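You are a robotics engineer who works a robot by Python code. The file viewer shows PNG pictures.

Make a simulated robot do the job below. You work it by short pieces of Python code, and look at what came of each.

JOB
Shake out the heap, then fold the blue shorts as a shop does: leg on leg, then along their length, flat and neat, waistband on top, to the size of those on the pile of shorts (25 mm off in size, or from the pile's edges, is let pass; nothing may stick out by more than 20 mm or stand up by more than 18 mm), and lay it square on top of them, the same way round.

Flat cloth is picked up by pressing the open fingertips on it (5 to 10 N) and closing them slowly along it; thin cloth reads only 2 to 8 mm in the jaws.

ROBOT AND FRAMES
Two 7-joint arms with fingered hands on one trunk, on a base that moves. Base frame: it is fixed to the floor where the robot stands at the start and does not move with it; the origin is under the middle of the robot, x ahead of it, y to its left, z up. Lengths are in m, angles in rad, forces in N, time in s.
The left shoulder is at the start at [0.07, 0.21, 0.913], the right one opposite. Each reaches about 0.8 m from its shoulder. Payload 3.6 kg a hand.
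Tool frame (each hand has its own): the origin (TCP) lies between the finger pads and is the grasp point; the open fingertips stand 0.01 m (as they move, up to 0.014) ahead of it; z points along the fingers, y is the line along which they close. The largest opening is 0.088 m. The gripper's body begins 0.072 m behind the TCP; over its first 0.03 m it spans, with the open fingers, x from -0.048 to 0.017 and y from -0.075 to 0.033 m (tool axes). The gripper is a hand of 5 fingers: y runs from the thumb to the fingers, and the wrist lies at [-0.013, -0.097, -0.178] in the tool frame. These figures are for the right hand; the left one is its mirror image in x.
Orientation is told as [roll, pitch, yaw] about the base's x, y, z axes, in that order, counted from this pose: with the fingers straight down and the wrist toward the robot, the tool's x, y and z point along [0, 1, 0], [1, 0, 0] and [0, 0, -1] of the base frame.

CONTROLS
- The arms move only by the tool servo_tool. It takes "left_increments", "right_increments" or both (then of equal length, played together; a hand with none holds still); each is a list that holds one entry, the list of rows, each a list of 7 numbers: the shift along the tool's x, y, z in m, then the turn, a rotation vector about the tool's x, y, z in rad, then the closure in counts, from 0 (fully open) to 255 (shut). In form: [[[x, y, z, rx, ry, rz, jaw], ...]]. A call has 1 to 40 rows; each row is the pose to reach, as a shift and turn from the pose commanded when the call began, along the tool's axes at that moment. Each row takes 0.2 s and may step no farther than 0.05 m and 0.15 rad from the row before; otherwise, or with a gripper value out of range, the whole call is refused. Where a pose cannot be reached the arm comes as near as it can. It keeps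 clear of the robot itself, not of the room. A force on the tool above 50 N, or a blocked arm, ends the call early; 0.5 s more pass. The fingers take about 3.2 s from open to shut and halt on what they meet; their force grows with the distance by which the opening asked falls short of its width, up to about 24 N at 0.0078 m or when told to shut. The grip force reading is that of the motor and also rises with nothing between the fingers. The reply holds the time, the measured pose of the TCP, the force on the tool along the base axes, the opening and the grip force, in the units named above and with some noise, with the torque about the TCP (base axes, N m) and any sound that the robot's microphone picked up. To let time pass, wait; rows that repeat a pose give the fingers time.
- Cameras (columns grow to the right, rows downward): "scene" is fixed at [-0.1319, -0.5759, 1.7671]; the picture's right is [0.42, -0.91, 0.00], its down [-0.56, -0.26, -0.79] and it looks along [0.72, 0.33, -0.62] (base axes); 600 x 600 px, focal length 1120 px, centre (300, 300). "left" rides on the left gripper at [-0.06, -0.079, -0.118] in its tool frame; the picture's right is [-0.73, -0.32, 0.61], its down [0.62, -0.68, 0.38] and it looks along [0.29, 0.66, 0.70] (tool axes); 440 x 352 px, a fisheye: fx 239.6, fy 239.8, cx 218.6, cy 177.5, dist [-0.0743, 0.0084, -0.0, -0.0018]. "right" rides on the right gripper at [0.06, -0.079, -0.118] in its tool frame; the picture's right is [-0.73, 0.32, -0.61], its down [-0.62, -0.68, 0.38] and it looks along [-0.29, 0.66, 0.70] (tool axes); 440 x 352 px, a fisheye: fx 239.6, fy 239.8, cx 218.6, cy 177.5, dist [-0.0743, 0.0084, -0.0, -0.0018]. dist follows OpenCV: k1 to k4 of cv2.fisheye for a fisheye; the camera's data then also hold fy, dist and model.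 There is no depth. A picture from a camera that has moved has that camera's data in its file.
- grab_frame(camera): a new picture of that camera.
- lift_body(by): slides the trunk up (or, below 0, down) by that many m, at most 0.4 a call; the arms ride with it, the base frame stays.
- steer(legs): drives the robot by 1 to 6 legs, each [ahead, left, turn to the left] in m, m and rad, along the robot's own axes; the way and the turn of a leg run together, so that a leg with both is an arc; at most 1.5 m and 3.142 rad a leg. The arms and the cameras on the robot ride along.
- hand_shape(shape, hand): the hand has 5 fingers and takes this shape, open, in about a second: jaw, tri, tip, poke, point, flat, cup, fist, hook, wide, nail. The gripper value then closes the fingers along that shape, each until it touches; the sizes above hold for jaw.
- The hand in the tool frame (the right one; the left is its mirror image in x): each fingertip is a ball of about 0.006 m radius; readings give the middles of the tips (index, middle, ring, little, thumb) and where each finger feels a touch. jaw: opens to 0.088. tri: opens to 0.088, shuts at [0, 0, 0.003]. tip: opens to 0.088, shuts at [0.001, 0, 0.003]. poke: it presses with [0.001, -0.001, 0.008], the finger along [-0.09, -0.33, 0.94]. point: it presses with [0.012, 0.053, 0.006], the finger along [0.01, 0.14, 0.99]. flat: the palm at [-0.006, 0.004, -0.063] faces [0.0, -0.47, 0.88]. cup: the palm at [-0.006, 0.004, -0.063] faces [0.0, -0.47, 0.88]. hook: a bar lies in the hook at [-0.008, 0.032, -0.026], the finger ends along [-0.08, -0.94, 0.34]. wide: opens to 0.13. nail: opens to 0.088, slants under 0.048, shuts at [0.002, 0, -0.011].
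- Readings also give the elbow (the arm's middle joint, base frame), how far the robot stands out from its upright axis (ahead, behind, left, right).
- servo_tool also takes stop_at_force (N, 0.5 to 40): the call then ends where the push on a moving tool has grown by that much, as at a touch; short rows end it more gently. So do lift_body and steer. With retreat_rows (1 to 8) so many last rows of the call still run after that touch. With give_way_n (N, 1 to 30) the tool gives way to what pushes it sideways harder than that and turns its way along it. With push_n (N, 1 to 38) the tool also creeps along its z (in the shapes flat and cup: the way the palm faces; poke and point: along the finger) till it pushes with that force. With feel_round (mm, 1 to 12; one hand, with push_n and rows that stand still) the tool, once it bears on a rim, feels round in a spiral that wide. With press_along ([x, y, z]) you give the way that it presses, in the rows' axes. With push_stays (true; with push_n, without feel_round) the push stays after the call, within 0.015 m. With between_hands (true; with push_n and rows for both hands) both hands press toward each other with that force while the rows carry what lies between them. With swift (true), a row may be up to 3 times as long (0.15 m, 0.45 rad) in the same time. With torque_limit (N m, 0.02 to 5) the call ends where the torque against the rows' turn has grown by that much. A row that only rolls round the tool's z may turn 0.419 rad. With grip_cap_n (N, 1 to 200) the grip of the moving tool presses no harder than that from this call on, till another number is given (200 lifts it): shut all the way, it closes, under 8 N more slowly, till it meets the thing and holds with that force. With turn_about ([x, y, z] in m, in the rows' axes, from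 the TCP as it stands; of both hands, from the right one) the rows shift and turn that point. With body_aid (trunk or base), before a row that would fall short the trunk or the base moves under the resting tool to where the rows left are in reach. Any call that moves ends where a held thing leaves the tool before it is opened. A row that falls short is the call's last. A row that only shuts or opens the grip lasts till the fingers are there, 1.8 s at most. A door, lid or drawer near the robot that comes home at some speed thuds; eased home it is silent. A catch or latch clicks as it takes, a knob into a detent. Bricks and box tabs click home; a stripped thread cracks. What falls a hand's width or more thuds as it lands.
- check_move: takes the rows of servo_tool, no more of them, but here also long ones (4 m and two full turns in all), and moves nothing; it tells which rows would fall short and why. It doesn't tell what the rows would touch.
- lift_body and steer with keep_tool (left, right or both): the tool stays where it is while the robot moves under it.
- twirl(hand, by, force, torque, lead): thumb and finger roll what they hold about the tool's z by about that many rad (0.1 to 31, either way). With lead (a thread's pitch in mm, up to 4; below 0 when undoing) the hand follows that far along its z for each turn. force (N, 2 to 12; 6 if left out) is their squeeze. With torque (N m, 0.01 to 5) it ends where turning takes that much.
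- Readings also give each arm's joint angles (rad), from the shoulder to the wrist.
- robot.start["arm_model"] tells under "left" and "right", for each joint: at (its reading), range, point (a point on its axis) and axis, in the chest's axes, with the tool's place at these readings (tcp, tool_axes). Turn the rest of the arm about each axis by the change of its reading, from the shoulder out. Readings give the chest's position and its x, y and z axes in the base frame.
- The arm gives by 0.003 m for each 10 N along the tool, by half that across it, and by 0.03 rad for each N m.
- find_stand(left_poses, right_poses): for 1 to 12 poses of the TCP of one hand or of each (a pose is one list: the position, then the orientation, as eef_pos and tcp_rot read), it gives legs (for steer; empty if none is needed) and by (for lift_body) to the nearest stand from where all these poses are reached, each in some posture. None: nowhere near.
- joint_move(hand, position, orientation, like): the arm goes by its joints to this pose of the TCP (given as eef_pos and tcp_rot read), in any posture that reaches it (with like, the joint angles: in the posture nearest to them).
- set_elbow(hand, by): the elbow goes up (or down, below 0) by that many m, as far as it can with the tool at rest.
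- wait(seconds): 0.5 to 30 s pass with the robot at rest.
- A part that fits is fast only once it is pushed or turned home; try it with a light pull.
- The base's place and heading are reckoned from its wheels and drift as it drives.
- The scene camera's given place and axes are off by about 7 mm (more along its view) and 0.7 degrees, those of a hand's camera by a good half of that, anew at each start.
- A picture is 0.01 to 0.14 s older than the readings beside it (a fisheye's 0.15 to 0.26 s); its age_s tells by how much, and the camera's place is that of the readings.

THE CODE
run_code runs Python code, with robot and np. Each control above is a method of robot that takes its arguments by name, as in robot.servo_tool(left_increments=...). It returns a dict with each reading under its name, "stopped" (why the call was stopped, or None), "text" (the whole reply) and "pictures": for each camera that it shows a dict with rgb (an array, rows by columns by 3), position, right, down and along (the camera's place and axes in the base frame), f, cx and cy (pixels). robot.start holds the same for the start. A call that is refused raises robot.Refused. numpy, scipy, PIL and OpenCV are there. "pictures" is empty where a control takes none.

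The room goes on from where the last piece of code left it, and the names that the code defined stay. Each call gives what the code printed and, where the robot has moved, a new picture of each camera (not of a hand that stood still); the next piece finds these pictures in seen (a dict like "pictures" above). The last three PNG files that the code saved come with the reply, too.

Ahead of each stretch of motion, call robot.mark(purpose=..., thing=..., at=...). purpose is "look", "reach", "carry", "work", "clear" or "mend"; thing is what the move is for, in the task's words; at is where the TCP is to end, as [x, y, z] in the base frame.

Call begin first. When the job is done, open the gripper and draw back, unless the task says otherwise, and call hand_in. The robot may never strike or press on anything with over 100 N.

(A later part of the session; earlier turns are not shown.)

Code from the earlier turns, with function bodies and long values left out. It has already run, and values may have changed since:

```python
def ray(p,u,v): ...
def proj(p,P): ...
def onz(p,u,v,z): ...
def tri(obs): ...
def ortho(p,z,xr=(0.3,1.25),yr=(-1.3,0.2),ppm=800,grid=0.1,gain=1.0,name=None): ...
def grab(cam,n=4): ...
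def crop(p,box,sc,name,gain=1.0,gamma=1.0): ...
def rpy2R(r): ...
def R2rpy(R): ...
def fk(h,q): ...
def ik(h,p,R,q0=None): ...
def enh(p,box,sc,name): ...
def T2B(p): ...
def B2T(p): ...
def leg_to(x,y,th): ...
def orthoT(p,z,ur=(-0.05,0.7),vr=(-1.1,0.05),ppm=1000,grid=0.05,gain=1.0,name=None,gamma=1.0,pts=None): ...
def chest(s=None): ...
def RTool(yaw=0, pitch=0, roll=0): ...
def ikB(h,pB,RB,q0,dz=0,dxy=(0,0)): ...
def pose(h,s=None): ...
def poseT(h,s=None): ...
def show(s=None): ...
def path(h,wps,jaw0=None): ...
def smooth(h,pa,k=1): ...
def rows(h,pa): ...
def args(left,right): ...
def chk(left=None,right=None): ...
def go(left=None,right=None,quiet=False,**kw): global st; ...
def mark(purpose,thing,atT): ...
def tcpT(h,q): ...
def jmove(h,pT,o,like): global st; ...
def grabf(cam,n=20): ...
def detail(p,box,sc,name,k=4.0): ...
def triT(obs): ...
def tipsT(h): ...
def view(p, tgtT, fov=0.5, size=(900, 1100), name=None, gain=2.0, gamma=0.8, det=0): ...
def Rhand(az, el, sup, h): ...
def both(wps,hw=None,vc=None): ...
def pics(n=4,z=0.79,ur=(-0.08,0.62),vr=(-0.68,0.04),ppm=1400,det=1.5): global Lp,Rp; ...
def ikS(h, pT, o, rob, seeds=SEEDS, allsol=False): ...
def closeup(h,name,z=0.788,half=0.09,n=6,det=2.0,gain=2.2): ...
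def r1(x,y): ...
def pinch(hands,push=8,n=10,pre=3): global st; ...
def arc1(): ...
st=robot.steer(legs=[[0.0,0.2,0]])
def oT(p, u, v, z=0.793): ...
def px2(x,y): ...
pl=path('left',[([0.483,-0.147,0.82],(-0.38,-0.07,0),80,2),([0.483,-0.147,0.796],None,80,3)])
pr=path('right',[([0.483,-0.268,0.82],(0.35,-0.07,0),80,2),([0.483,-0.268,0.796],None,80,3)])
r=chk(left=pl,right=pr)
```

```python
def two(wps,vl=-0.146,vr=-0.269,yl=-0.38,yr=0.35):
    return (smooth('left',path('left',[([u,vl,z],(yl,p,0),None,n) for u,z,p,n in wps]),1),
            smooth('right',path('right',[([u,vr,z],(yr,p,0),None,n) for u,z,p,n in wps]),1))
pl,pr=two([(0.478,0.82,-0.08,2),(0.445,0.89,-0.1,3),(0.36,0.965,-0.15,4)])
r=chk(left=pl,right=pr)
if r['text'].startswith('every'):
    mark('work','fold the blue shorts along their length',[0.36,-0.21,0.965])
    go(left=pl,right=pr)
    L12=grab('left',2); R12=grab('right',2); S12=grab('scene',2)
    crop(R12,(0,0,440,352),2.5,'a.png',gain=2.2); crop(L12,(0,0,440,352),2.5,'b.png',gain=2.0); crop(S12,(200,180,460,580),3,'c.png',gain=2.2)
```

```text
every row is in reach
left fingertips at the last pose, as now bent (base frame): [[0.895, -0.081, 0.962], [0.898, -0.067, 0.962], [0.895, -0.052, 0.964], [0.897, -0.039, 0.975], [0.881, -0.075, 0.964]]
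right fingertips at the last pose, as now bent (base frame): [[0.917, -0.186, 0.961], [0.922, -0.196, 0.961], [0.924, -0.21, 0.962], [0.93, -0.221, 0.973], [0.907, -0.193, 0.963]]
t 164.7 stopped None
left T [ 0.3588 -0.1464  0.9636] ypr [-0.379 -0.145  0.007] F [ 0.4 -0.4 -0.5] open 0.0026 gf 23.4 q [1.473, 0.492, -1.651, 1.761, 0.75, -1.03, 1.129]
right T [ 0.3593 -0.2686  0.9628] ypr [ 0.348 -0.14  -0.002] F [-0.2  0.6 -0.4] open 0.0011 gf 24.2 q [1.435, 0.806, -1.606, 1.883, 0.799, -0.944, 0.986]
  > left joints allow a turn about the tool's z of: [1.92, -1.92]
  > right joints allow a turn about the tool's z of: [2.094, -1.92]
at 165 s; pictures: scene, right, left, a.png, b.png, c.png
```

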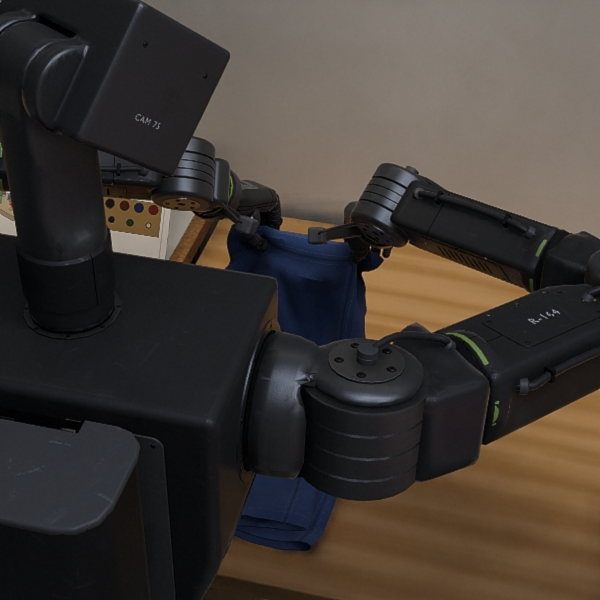

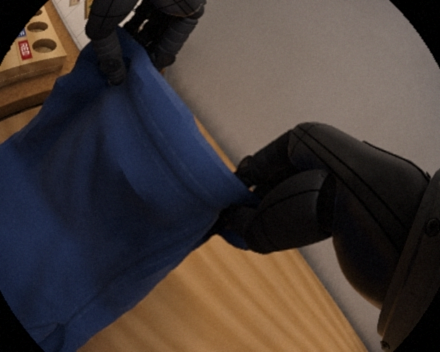

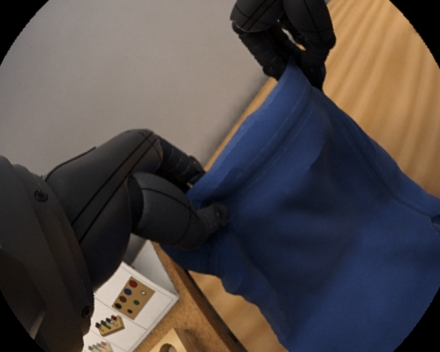

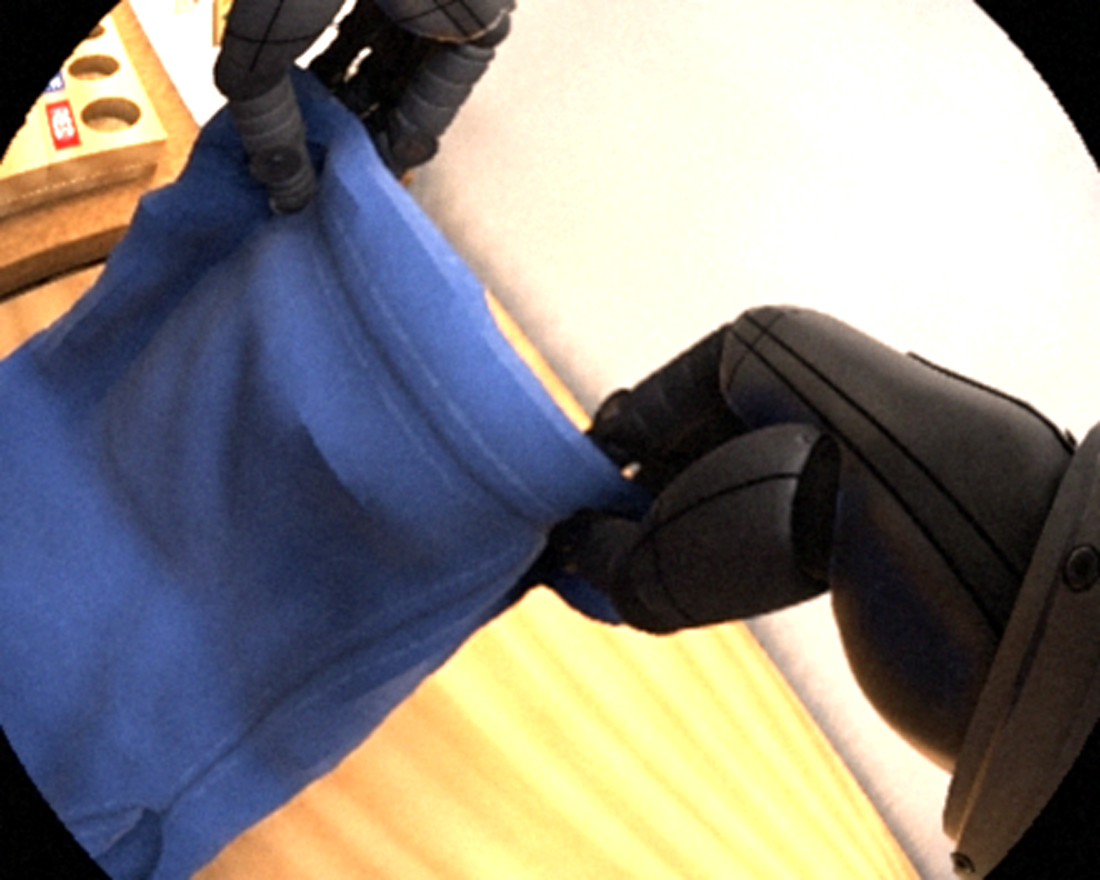

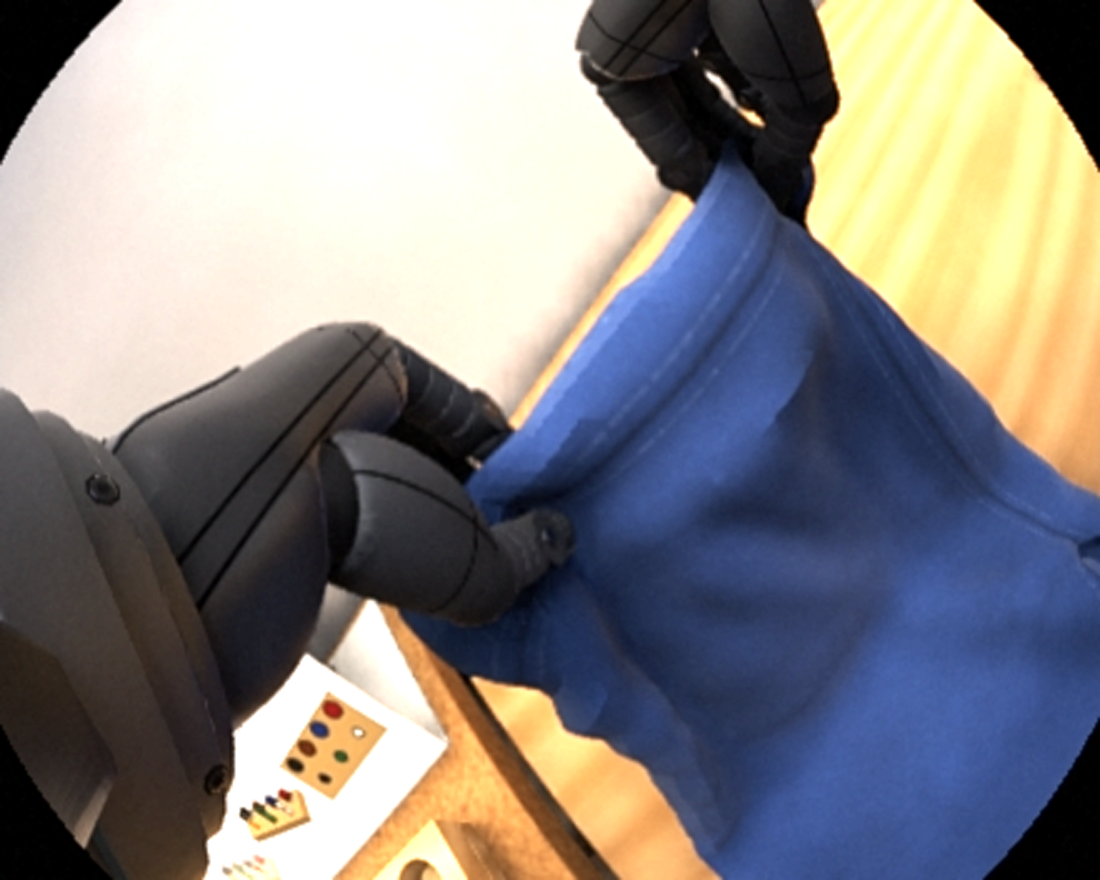

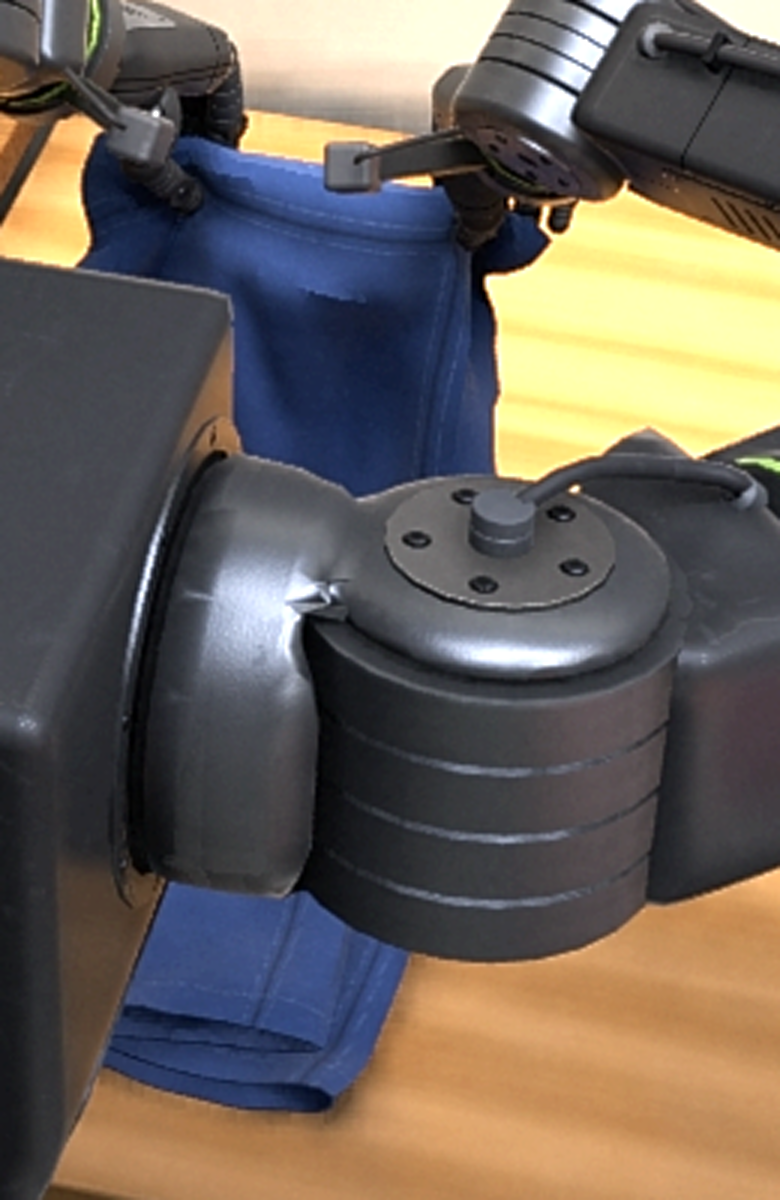

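```python
mark('work','fold the blue shorts along their length',[0.16,-0.21,0.965])
st=robot.steer(legs=[[-0.19,0.0,0]]); show(); print(st['robot x, y, heading'],B2T(st['chest position']))
L12=grab('left',2); R12=grab('right',2); S12=grab('scene',2)
crop(R12,(0,0,440,352),2.5,'a.png',gain=2.2); crop(L12,(0,0,440,352),2.5,'b.png',gain=2.0); crop(S12,(100,250,400,600),3,'c.png',gain=2.2)
```

```text
t 166.8 stopped None
left T [ 0.1667 -0.1498  0.9649] ypr [-0.38  -0.148  0.   ] F [ 0.9 -0.7 -0.4] open 0.0026 gf 23.8 q [1.47, 0.496, -1.648, 1.763, 0.75, -1.025, 1.133]
right T [ 0.1668 -0.2721  0.9639] ypr [ 0.344 -0.143 -0.002] F [-0.2  0.7 -0.4] open 0.0011 gf 23.9 q [1.435, 0.806, -1.606, 1.885, 0.799, -0.944, 0.988]
[0.1323, -0.2277, 0.192] [-0.40529479 -0.15779614  1.1921    ]
at 167 s; pictures: scene, right, left, a.png, b.png, c.png
```

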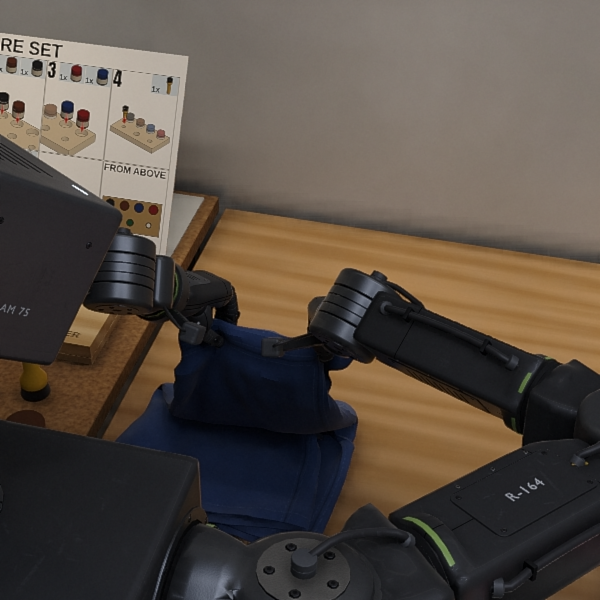

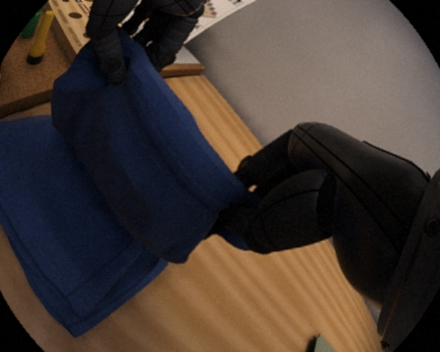

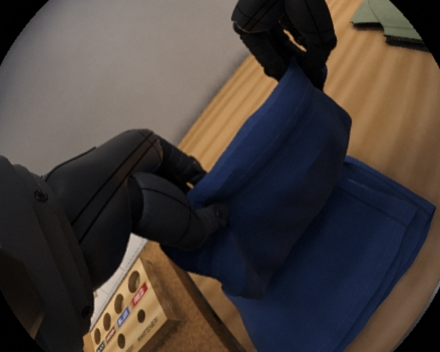

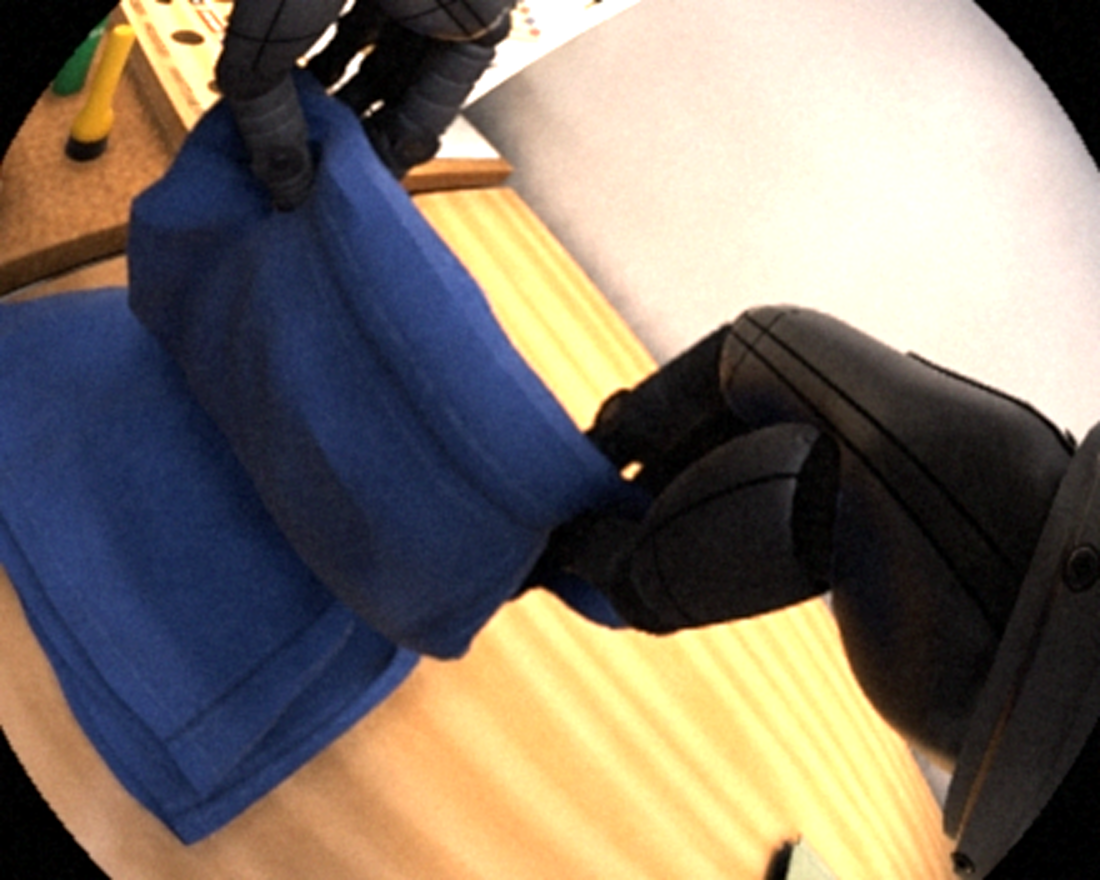

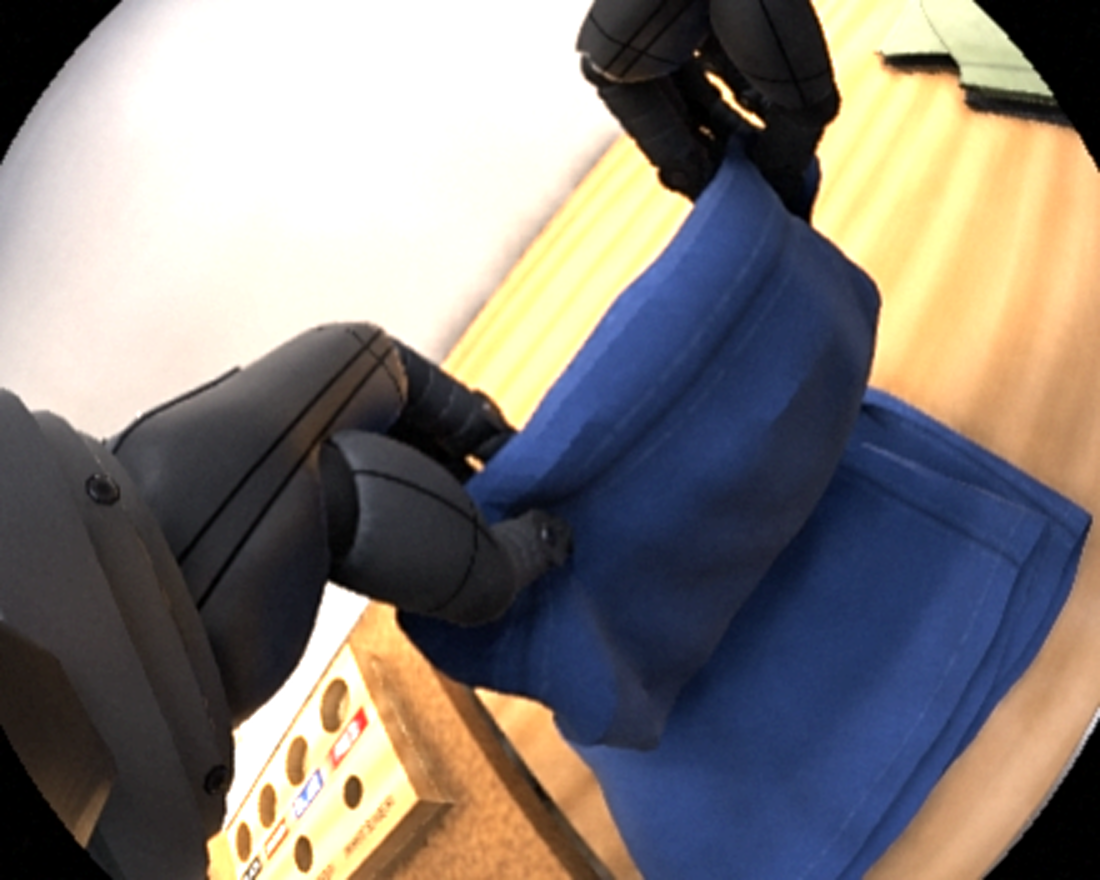

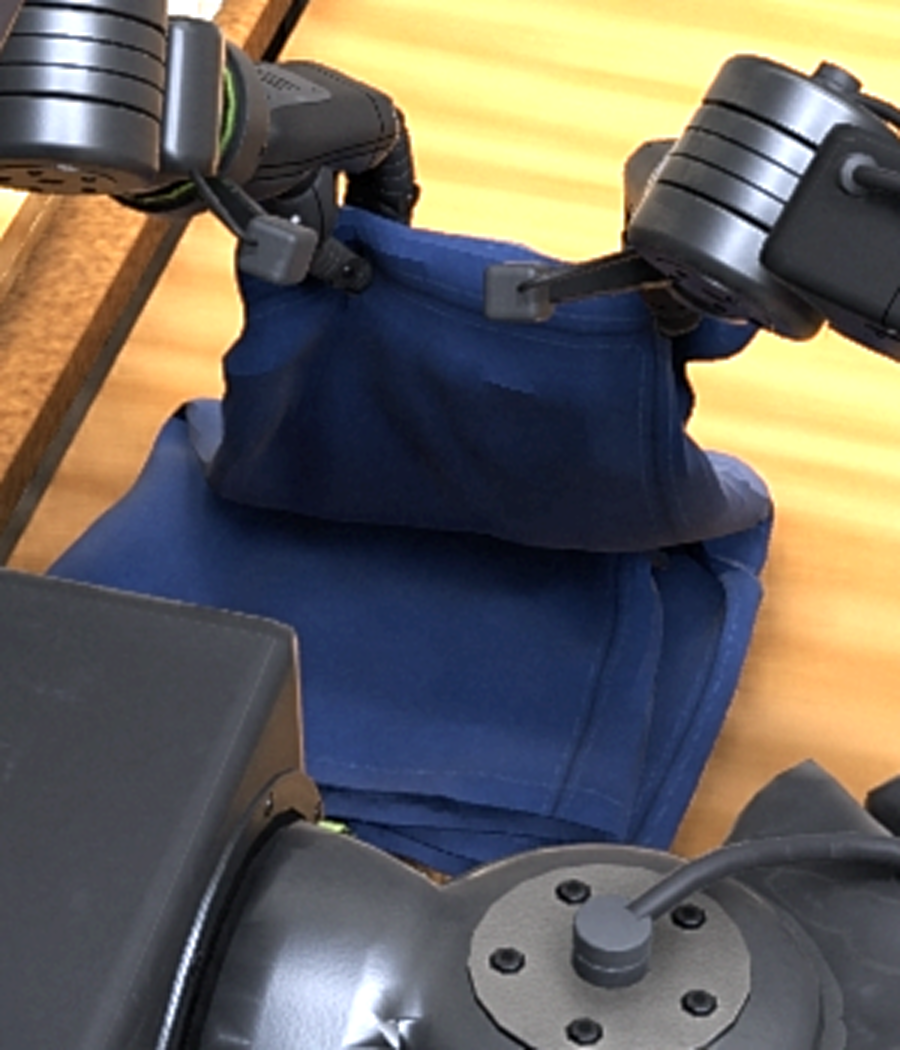

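```python
print('lower inner hem',triT([(R12,188/2.5,842/2.5),(L12,1090/2.5,518/2.5)]))
print('upper inner hem',triT([(R12,208/2.5,793/2.5),(L12,1047/2.5,522/2.5)]))
pics(3,z=0.79,ur=(-0.05,0.40),vr=(-0.42,0.05),ppm=1800)
```

```text
lower inner hem (array([ 0.0568, -0.295 ,  0.7835]), [0.0027, 0.0027])
upper inner hem (array([ 0.0834, -0.2857,  0.7744]), [0.0009, 0.0009])
at 168 s; pictures: a.png, b.png
```

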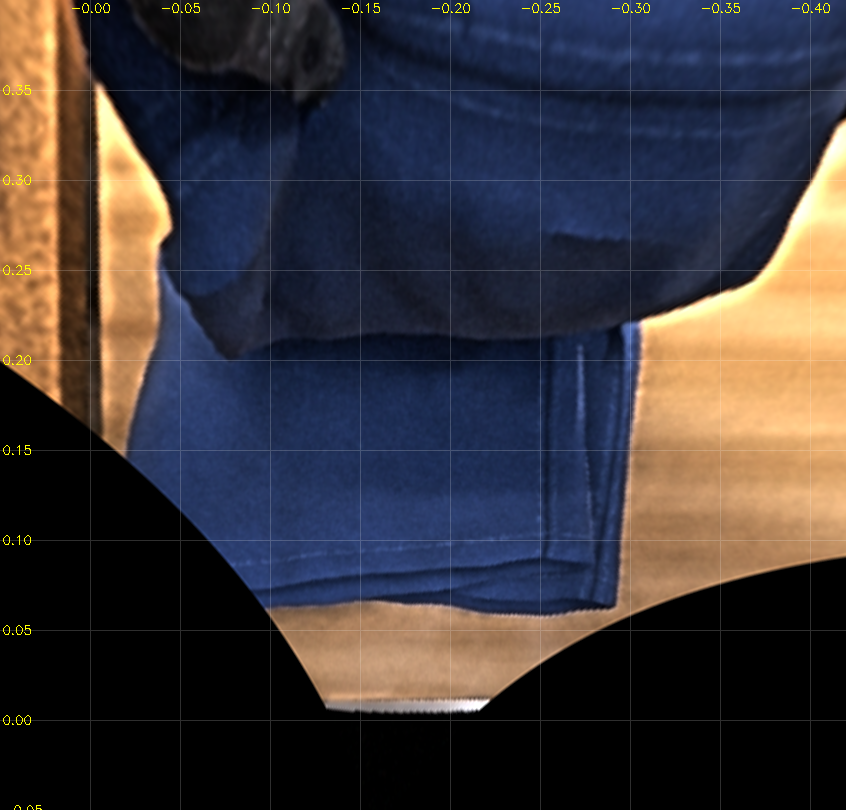

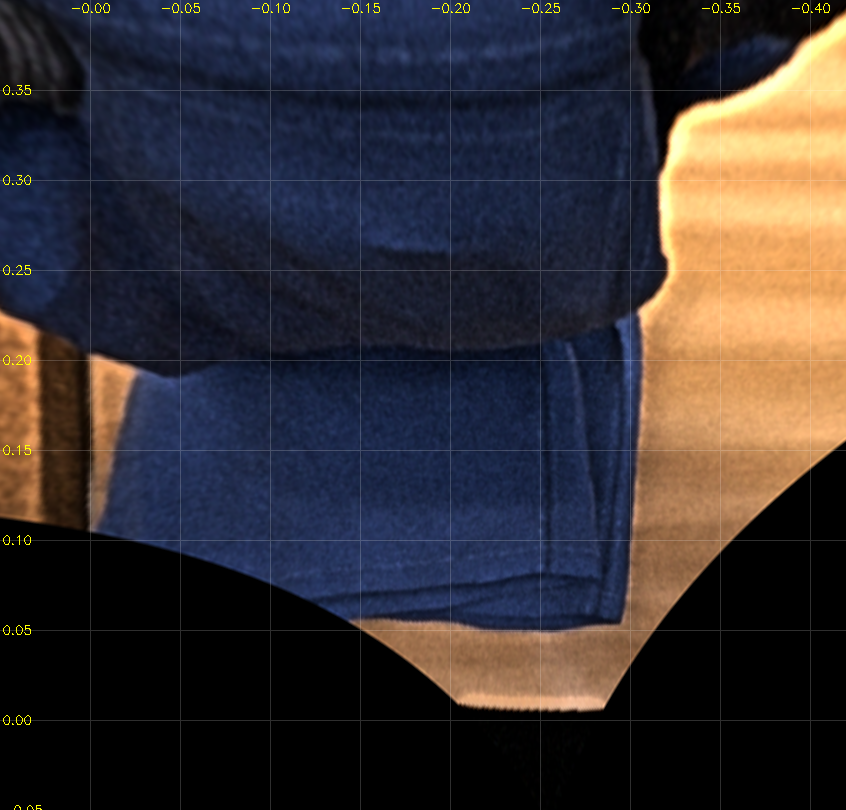

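```python
pl,pr=two([(0.09,0.935,-0.35,4),(0.04,0.875,-0.55,4),(0.022,0.825,-0.65,4)],vl=-0.148,vr=-0.272,yl=-0.3,yr=0.3)
r=chk(left=pl,right=pr)
if r['text'].startswith('every'):
    mark('work','fold the blue shorts along their length',[0.022,-0.21,0.825])
    go(left=pl,right=pr)
    L12=grab('left',2); R12=grab('right',2); S12=grab('scene',2)
    crop(R12,(0,0,440,352),2.5,'a.png',gain=2.2); crop(L12,(0,0,440,352),2.5,'b.png',gain=2.0); crop(S12,(100,330,400,600),3.5,'c.png',gain=2.2)
```

```text
every row is in reach
left fingertips at the last pose, as now bent (base frame): [[0.568, -0.144, 0.828], [0.56, -0.128, 0.825], [0.559, -0.115, 0.826], [0.555, -0.102, 0.834], [0.556, -0.14, 0.826]]
right fingertips at the last pose, as now bent (base frame): [[0.582, -0.249, 0.826], [0.587, -0.267, 0.827], [0.59, -0.279, 0.826], [0.592, -0.293, 0.834], [0.582, -0.259, 0.831]]
t 171.5 stopped None
left T [ 0.0233 -0.1479  0.8237] ypr [-0.302 -0.647  0.002] F [ 1.  -1.4 -1.7] open 0.0022 gf 23.9 q [0.67, 0.595, -1.67, 2.025, -0.714, -1.22, 1.646]
right T [ 0.0236 -0.2719  0.8241] ypr [ 0.299 -0.649 -0.   ] F [-0.7  2.7 -1.1] open 0.0011 gf 24.1 q [0.707, 0.937, -1.719, 2.131, -0.817, -1.068, 1.84]
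  > left joints allow a turn about the tool's z of: [2.094, -1.222]
  > right joints allow a turn about the tool's z of: [1.571, -1.745]
at 172 s; pictures: scene, right, left, a.png, b.png, c.png
```

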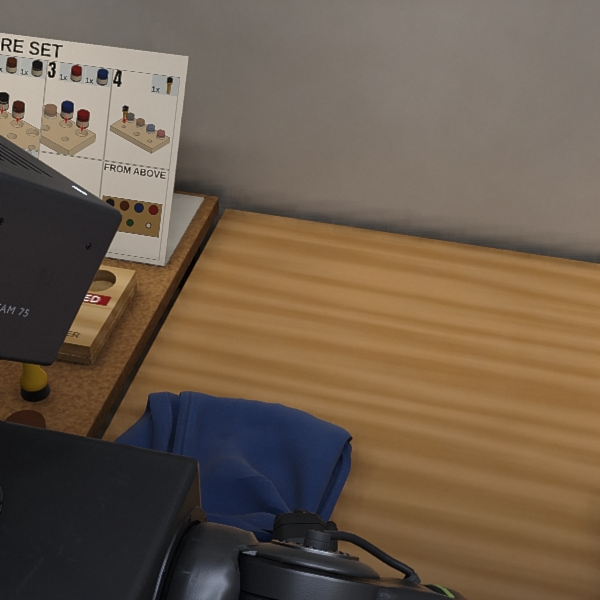

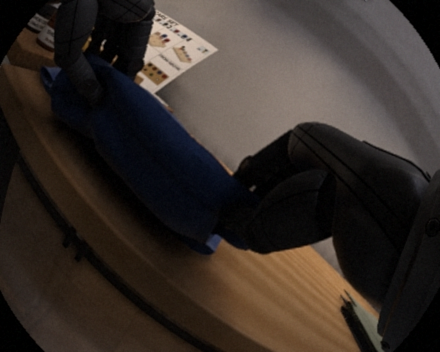

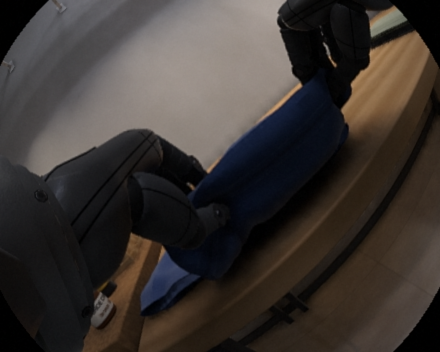

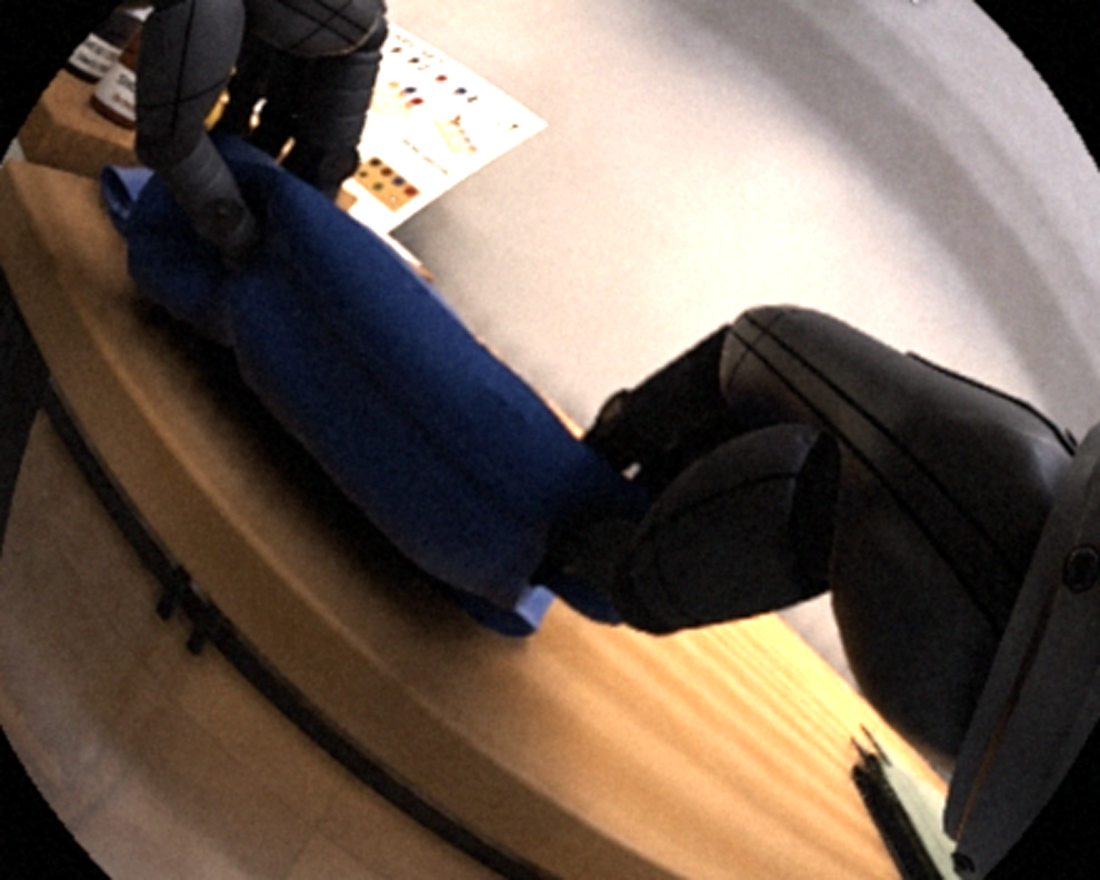

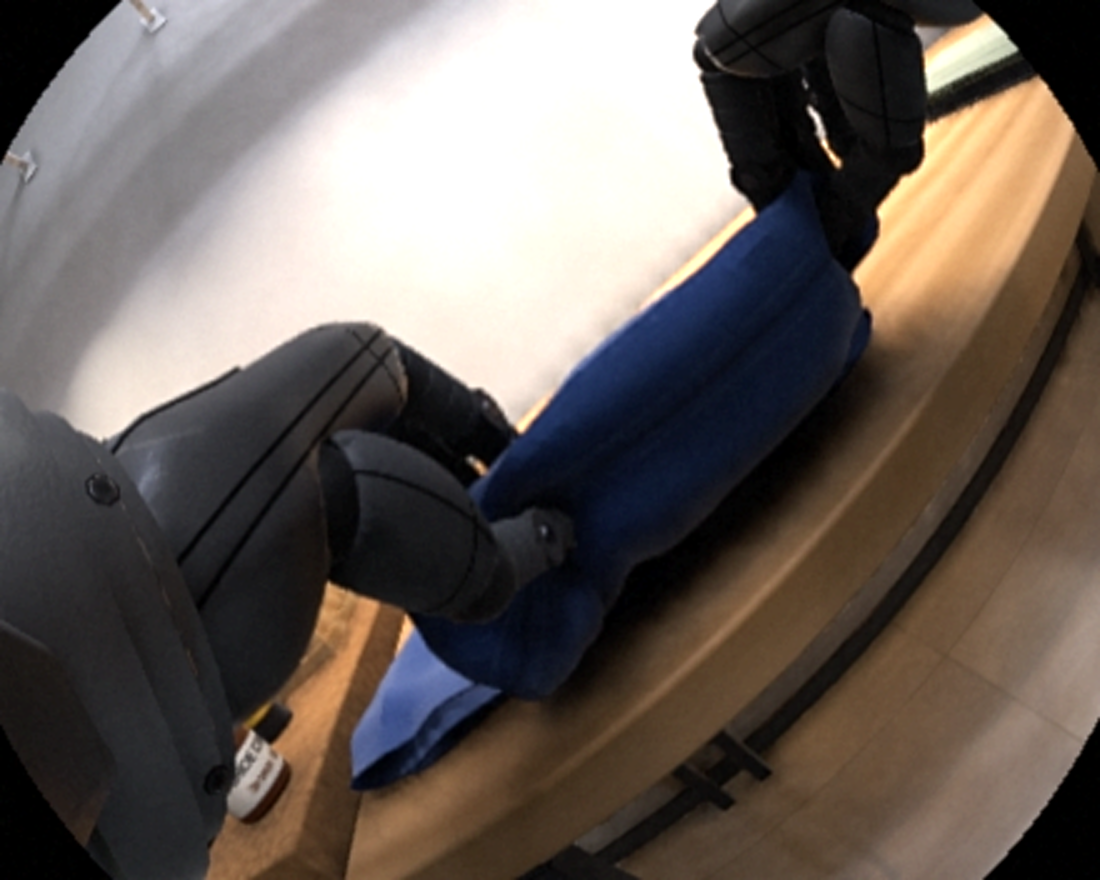

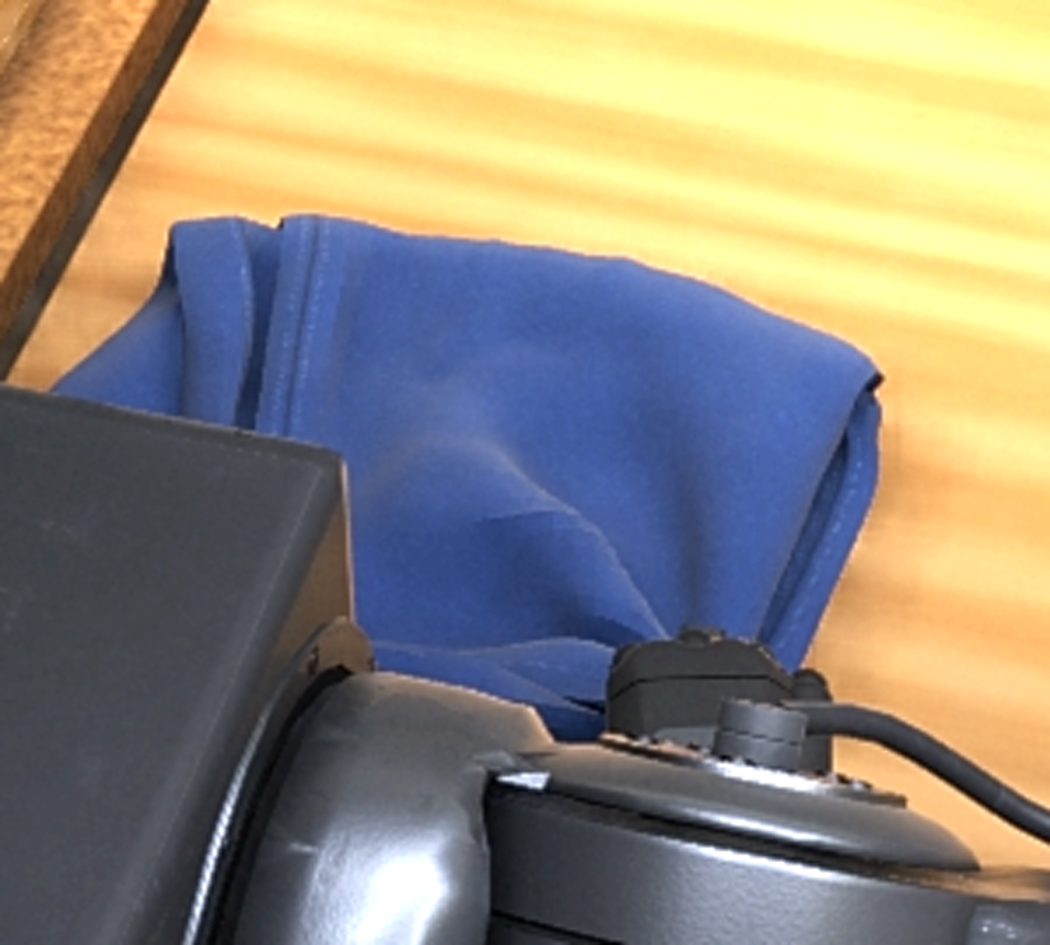

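```python
mark('clear','blue shorts',[-0.04,-0.21,0.86])
pl=path('left',[([0.018,-0.148,0.828],None,None,1),(None,None,110,1)]); pr=path('right',[([0.018,-0.272,0.828],None,None,1),(None,None,110,1)])
go(left=pl,right=pr,quiet=True)
pl=smooth('left',path('left',[([-0.035,-0.145,0.845],(-0.3,-0.6,0),None,3),([-0.02,-0.11,0.91],(-0.3,-0.35,0),80,3),([0.06,-0.04,0.95],(-0.35,0.0,0),60,4)]),1)
pr=smooth('right',path('right',[([-0.035,-0.275,0.845],(0.3,-0.6,0),None,3),([-0.02,-0.30,0.91],(0.3,-0.35,0),80,3),([0.06,-0.34,0.95],(0.35,0.0,0),60,4)]),1)
r=chk(left=pl,right=pr)
if r['text'].startswith('every'):
    go(left=pl,right=pr); pics(8,z=0.80,ur=(-0.08,0.36),vr=(-0.42,0.06),ppm=2000)
    S12=grab('scene',3); crop(S12,(100,330,400,600),3.5,'c.png',gain=2.2)
```

```text
left hand would fall short: row 7, 8, 9, 10 (row 7: joint 6 at its end (1 is at the shoulder); short by 0.005 m and 0.017 rad; another posture of the arm reaches the last pose; with body_aid the robot looks for a place from which the rows are in reach)
right hand would fall short: row 6, 7 (row 6: joint 4 at its end (1 is at the shoulder); short by 0.019 m and 0.07 rad; another posture of the arm reaches the last pose; with body_aid the robot looks for a place from which the rows are in reach)
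left fingertips at the last pose, as now bent (base frame): [[0.591, -0.034, 0.947], [0.597, -0.021, 0.947], [0.594, -0.006, 0.95], [0.597, 0.006, 0.96], [0.554, -0.023, 0.948]]
right fingertips at the last pose, as now bent (base frame): [[0.65, -0.299, 0.947], [0.658, -0.312, 0.947], [0.664, -0.323, 0.95], [0.673, -0.333, 0.96], [0.598, -0.335, 0.948]]
at 174 s; pictures: scene, right, left
```

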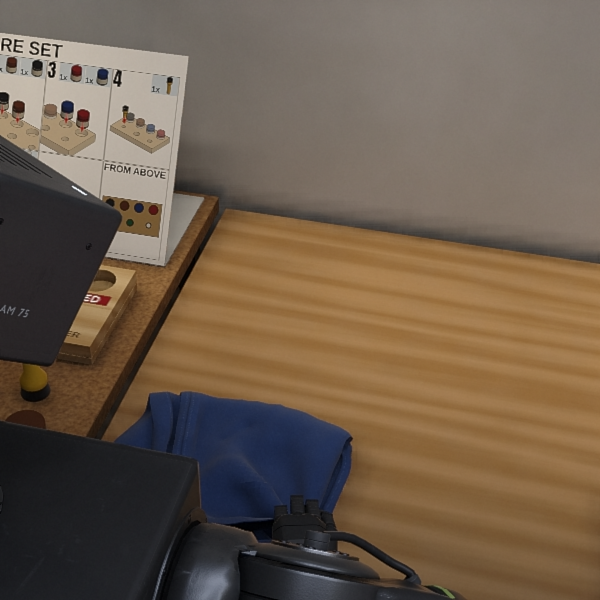

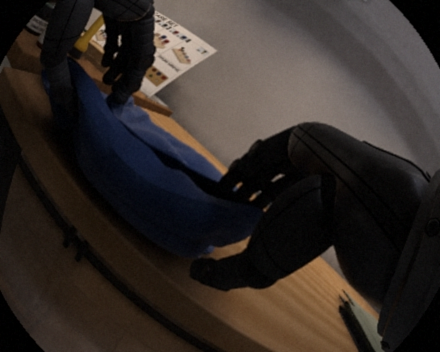

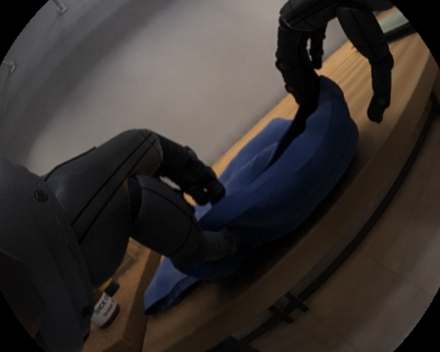

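```python
pl=path('left',[([-0.05,-0.148,0.815],(-0.3,-0.6,0),None,4)]); pr=path('right',[([-0.05,-0.272,0.815],(0.3,-0.6,0),None,4)])
r=chk(left=pl,right=pr)
if r['text'].startswith('every'):
    go(left=pl,right=pr)
    L12=grab('left',2); R12=grab('right',2)
    crop(R12,(0,0,440,352),2.5,'a.png',gain=2.4); crop(L12,(0,0,440,352),2.5,'b.png',gain=2.2)
```

```text
every row is in reach
left fingertips at the last pose, as now bent (base frame): [[0.501, -0.159, 0.825], [0.506, -0.146, 0.828], [0.501, -0.131, 0.827], [0.498, -0.119, 0.836], [0.469, -0.151, 0.804]]
right fingertips at the last pose, as now bent (base frame): [[0.527, -0.256, 0.83], [0.534, -0.269, 0.83], [0.538, -0.281, 0.832], [0.541, -0.295, 0.842], [0.483, -0.285, 0.795]]
t 175.3 stopped None
left T [-0.0493 -0.1484  0.8151] ypr [-0.3   -0.604 -0.003] F [ 1.2  0.4 -1.4] open 0.0488 gf 0.0 q [0.293, 0.613, -1.463, 2.143, -0.874, -1.183, 1.449]
right T [-0.0503 -0.2721  0.8147] ypr [ 0.295 -0.599  0.005] F [-0.4  1.1 -0.7] open 0.0492 gf 0.1 q [0.585, 0.974, -1.792, 2.255, -0.918, -1.194, 1.805]
  > left joints allow a turn about the tool's z of: [2.269, -1.222]
  > right joints allow a turn about the tool's z of: [1.571, -1.745]
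at 175 s; pictures: scene, right, left, a.png, b.png
```

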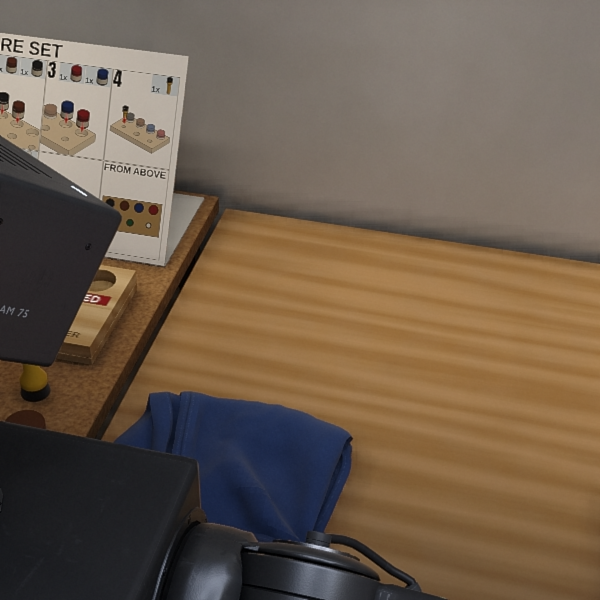

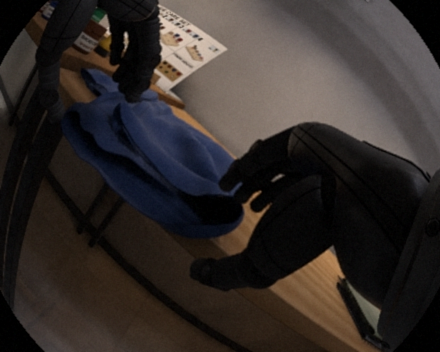

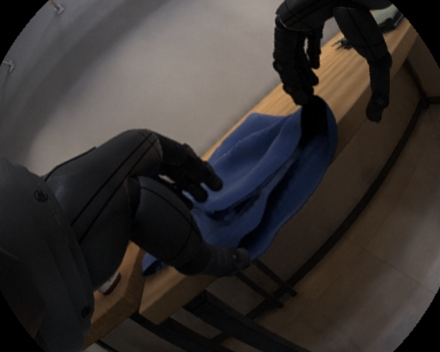

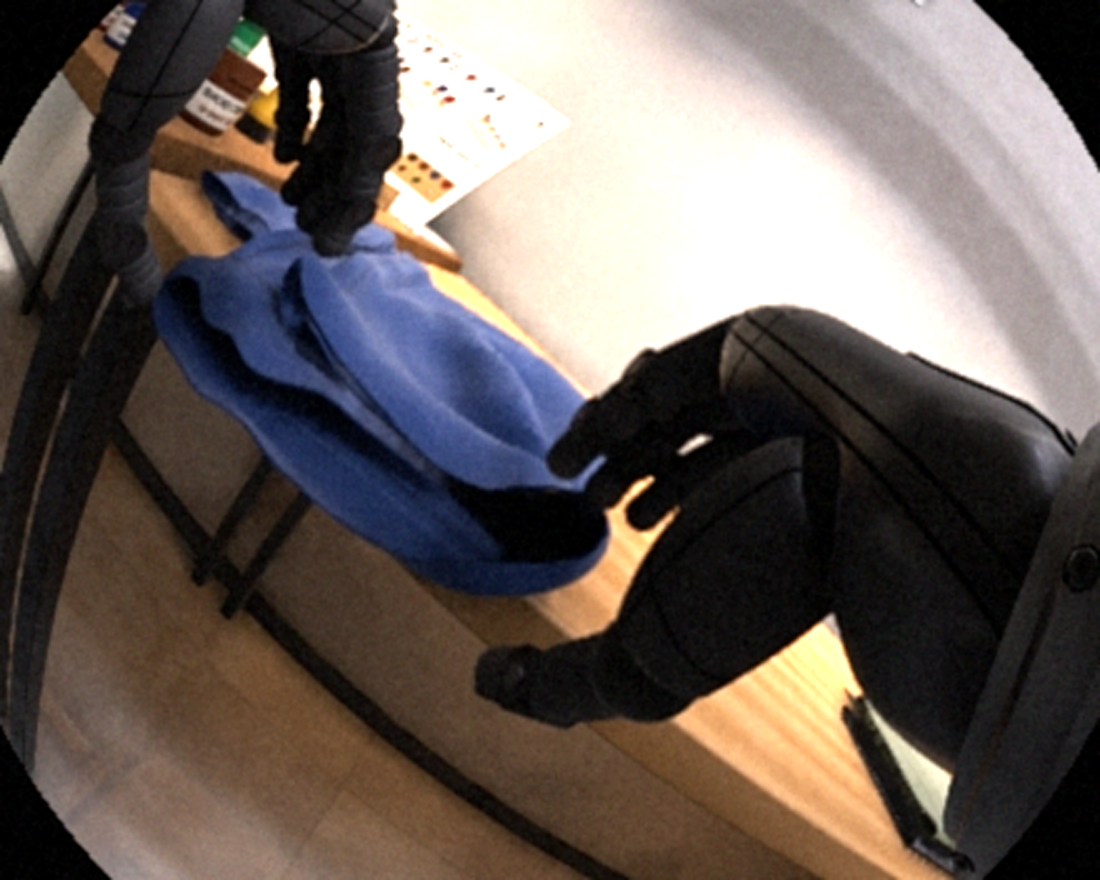

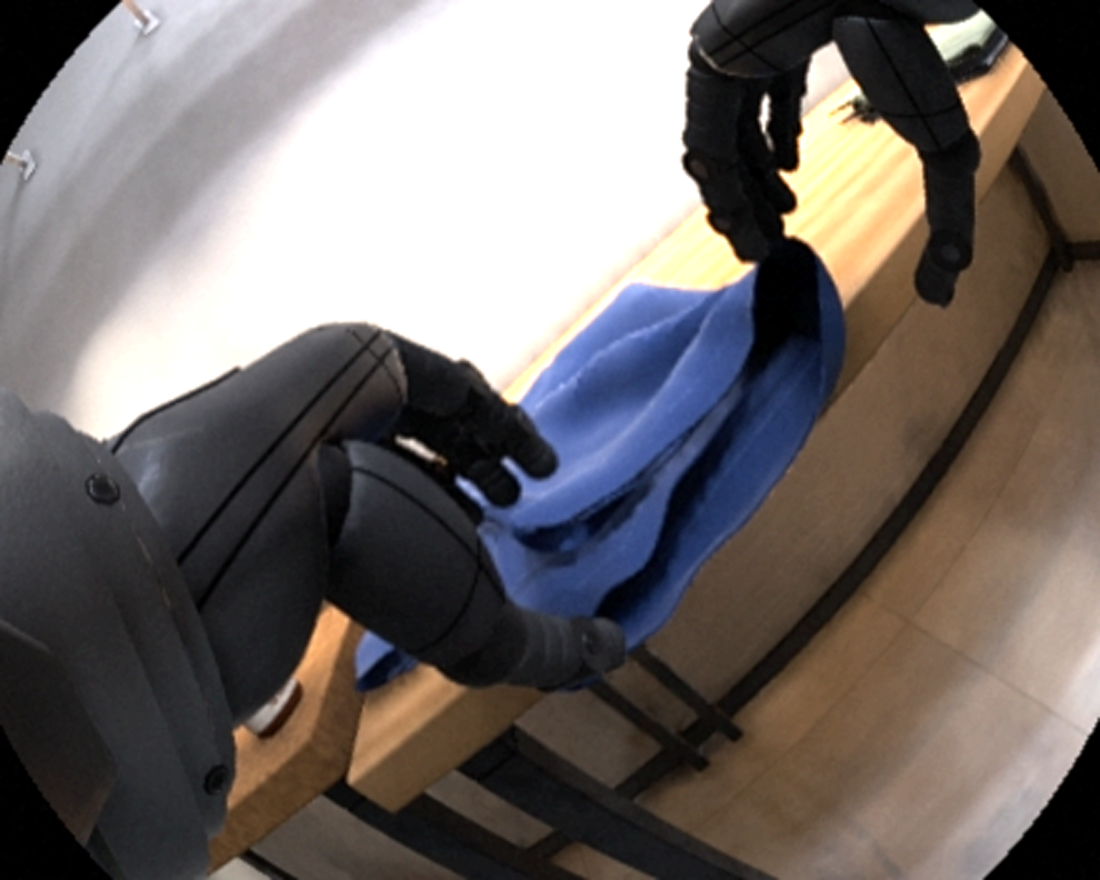

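```python
for pz,uu in ((-0.45,0.09),(-0.2,0.09),(-0.6,0.12)):
    pl=smooth('left',path('left',[([-0.04,-0.135,0.875],(-0.3,pz,0),None,3),([0.03,-0.09,0.92],(-0.35,pz/2,0),80,3),([uu,-0.05,0.95],(-0.4,0.0,0),60,4)]),1)
    pr=smooth('right',path('right',[([-0.04,-0.28,0.875],(0.3,pz,0),None,3),([0.03,-0.30,0.92],(0.35,pz/2,0),80,3),([uu,-0.33,0.95],(0.4,0.0,0),60,4)]),1)
    r=robot.check_move(**args(pl,pr)); print(pz,[l for l in r['text'].split('\n') if 'fingertips' not in l])
    if r['text'].startswith('every'): break
if r['text'].startswith('every'):
    mark('reach','fold edge of the blue shorts',[0.24,-0.18,0.80])
    go(left=pl,right=pr); pics(8,z=0.80,ur=(-0.08,0.36),vr=(-0.42,0.06),ppm=2000)
    S12=grab('scene',3); crop(S12,(100,330,400,600),3.5,'c.png',gain=2.2)
```

```text
-0.45 ['every row is in reach']
t 178.6 stopped None
left T [ 0.0892 -0.0497  0.9499] ypr [-0.398  0.     0.   ] F [ 0.1 -0.   0.7] open 0.0677 gf 0.1 q [0.934, 0.759, -1.031, 2.089, 0.768, -1.358, 0.738]
right T [ 0.09   -0.3282  0.9511] ypr [ 0.407 -0.003 -0.004] F [-0.1  0.5 -0.2] open 0.0662 gf 0.0 q [1.412, 1.052, -1.595, 2.114, 0.948, -0.99, 0.831]
  > left joints allow a turn about the tool's z of: [2.269, -2.094]
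  > right joints allow a turn about the tool's z of: [2.269, -2.094]
at 179 s; pictures: scene, right, left, a.png, b.png, c.png
```

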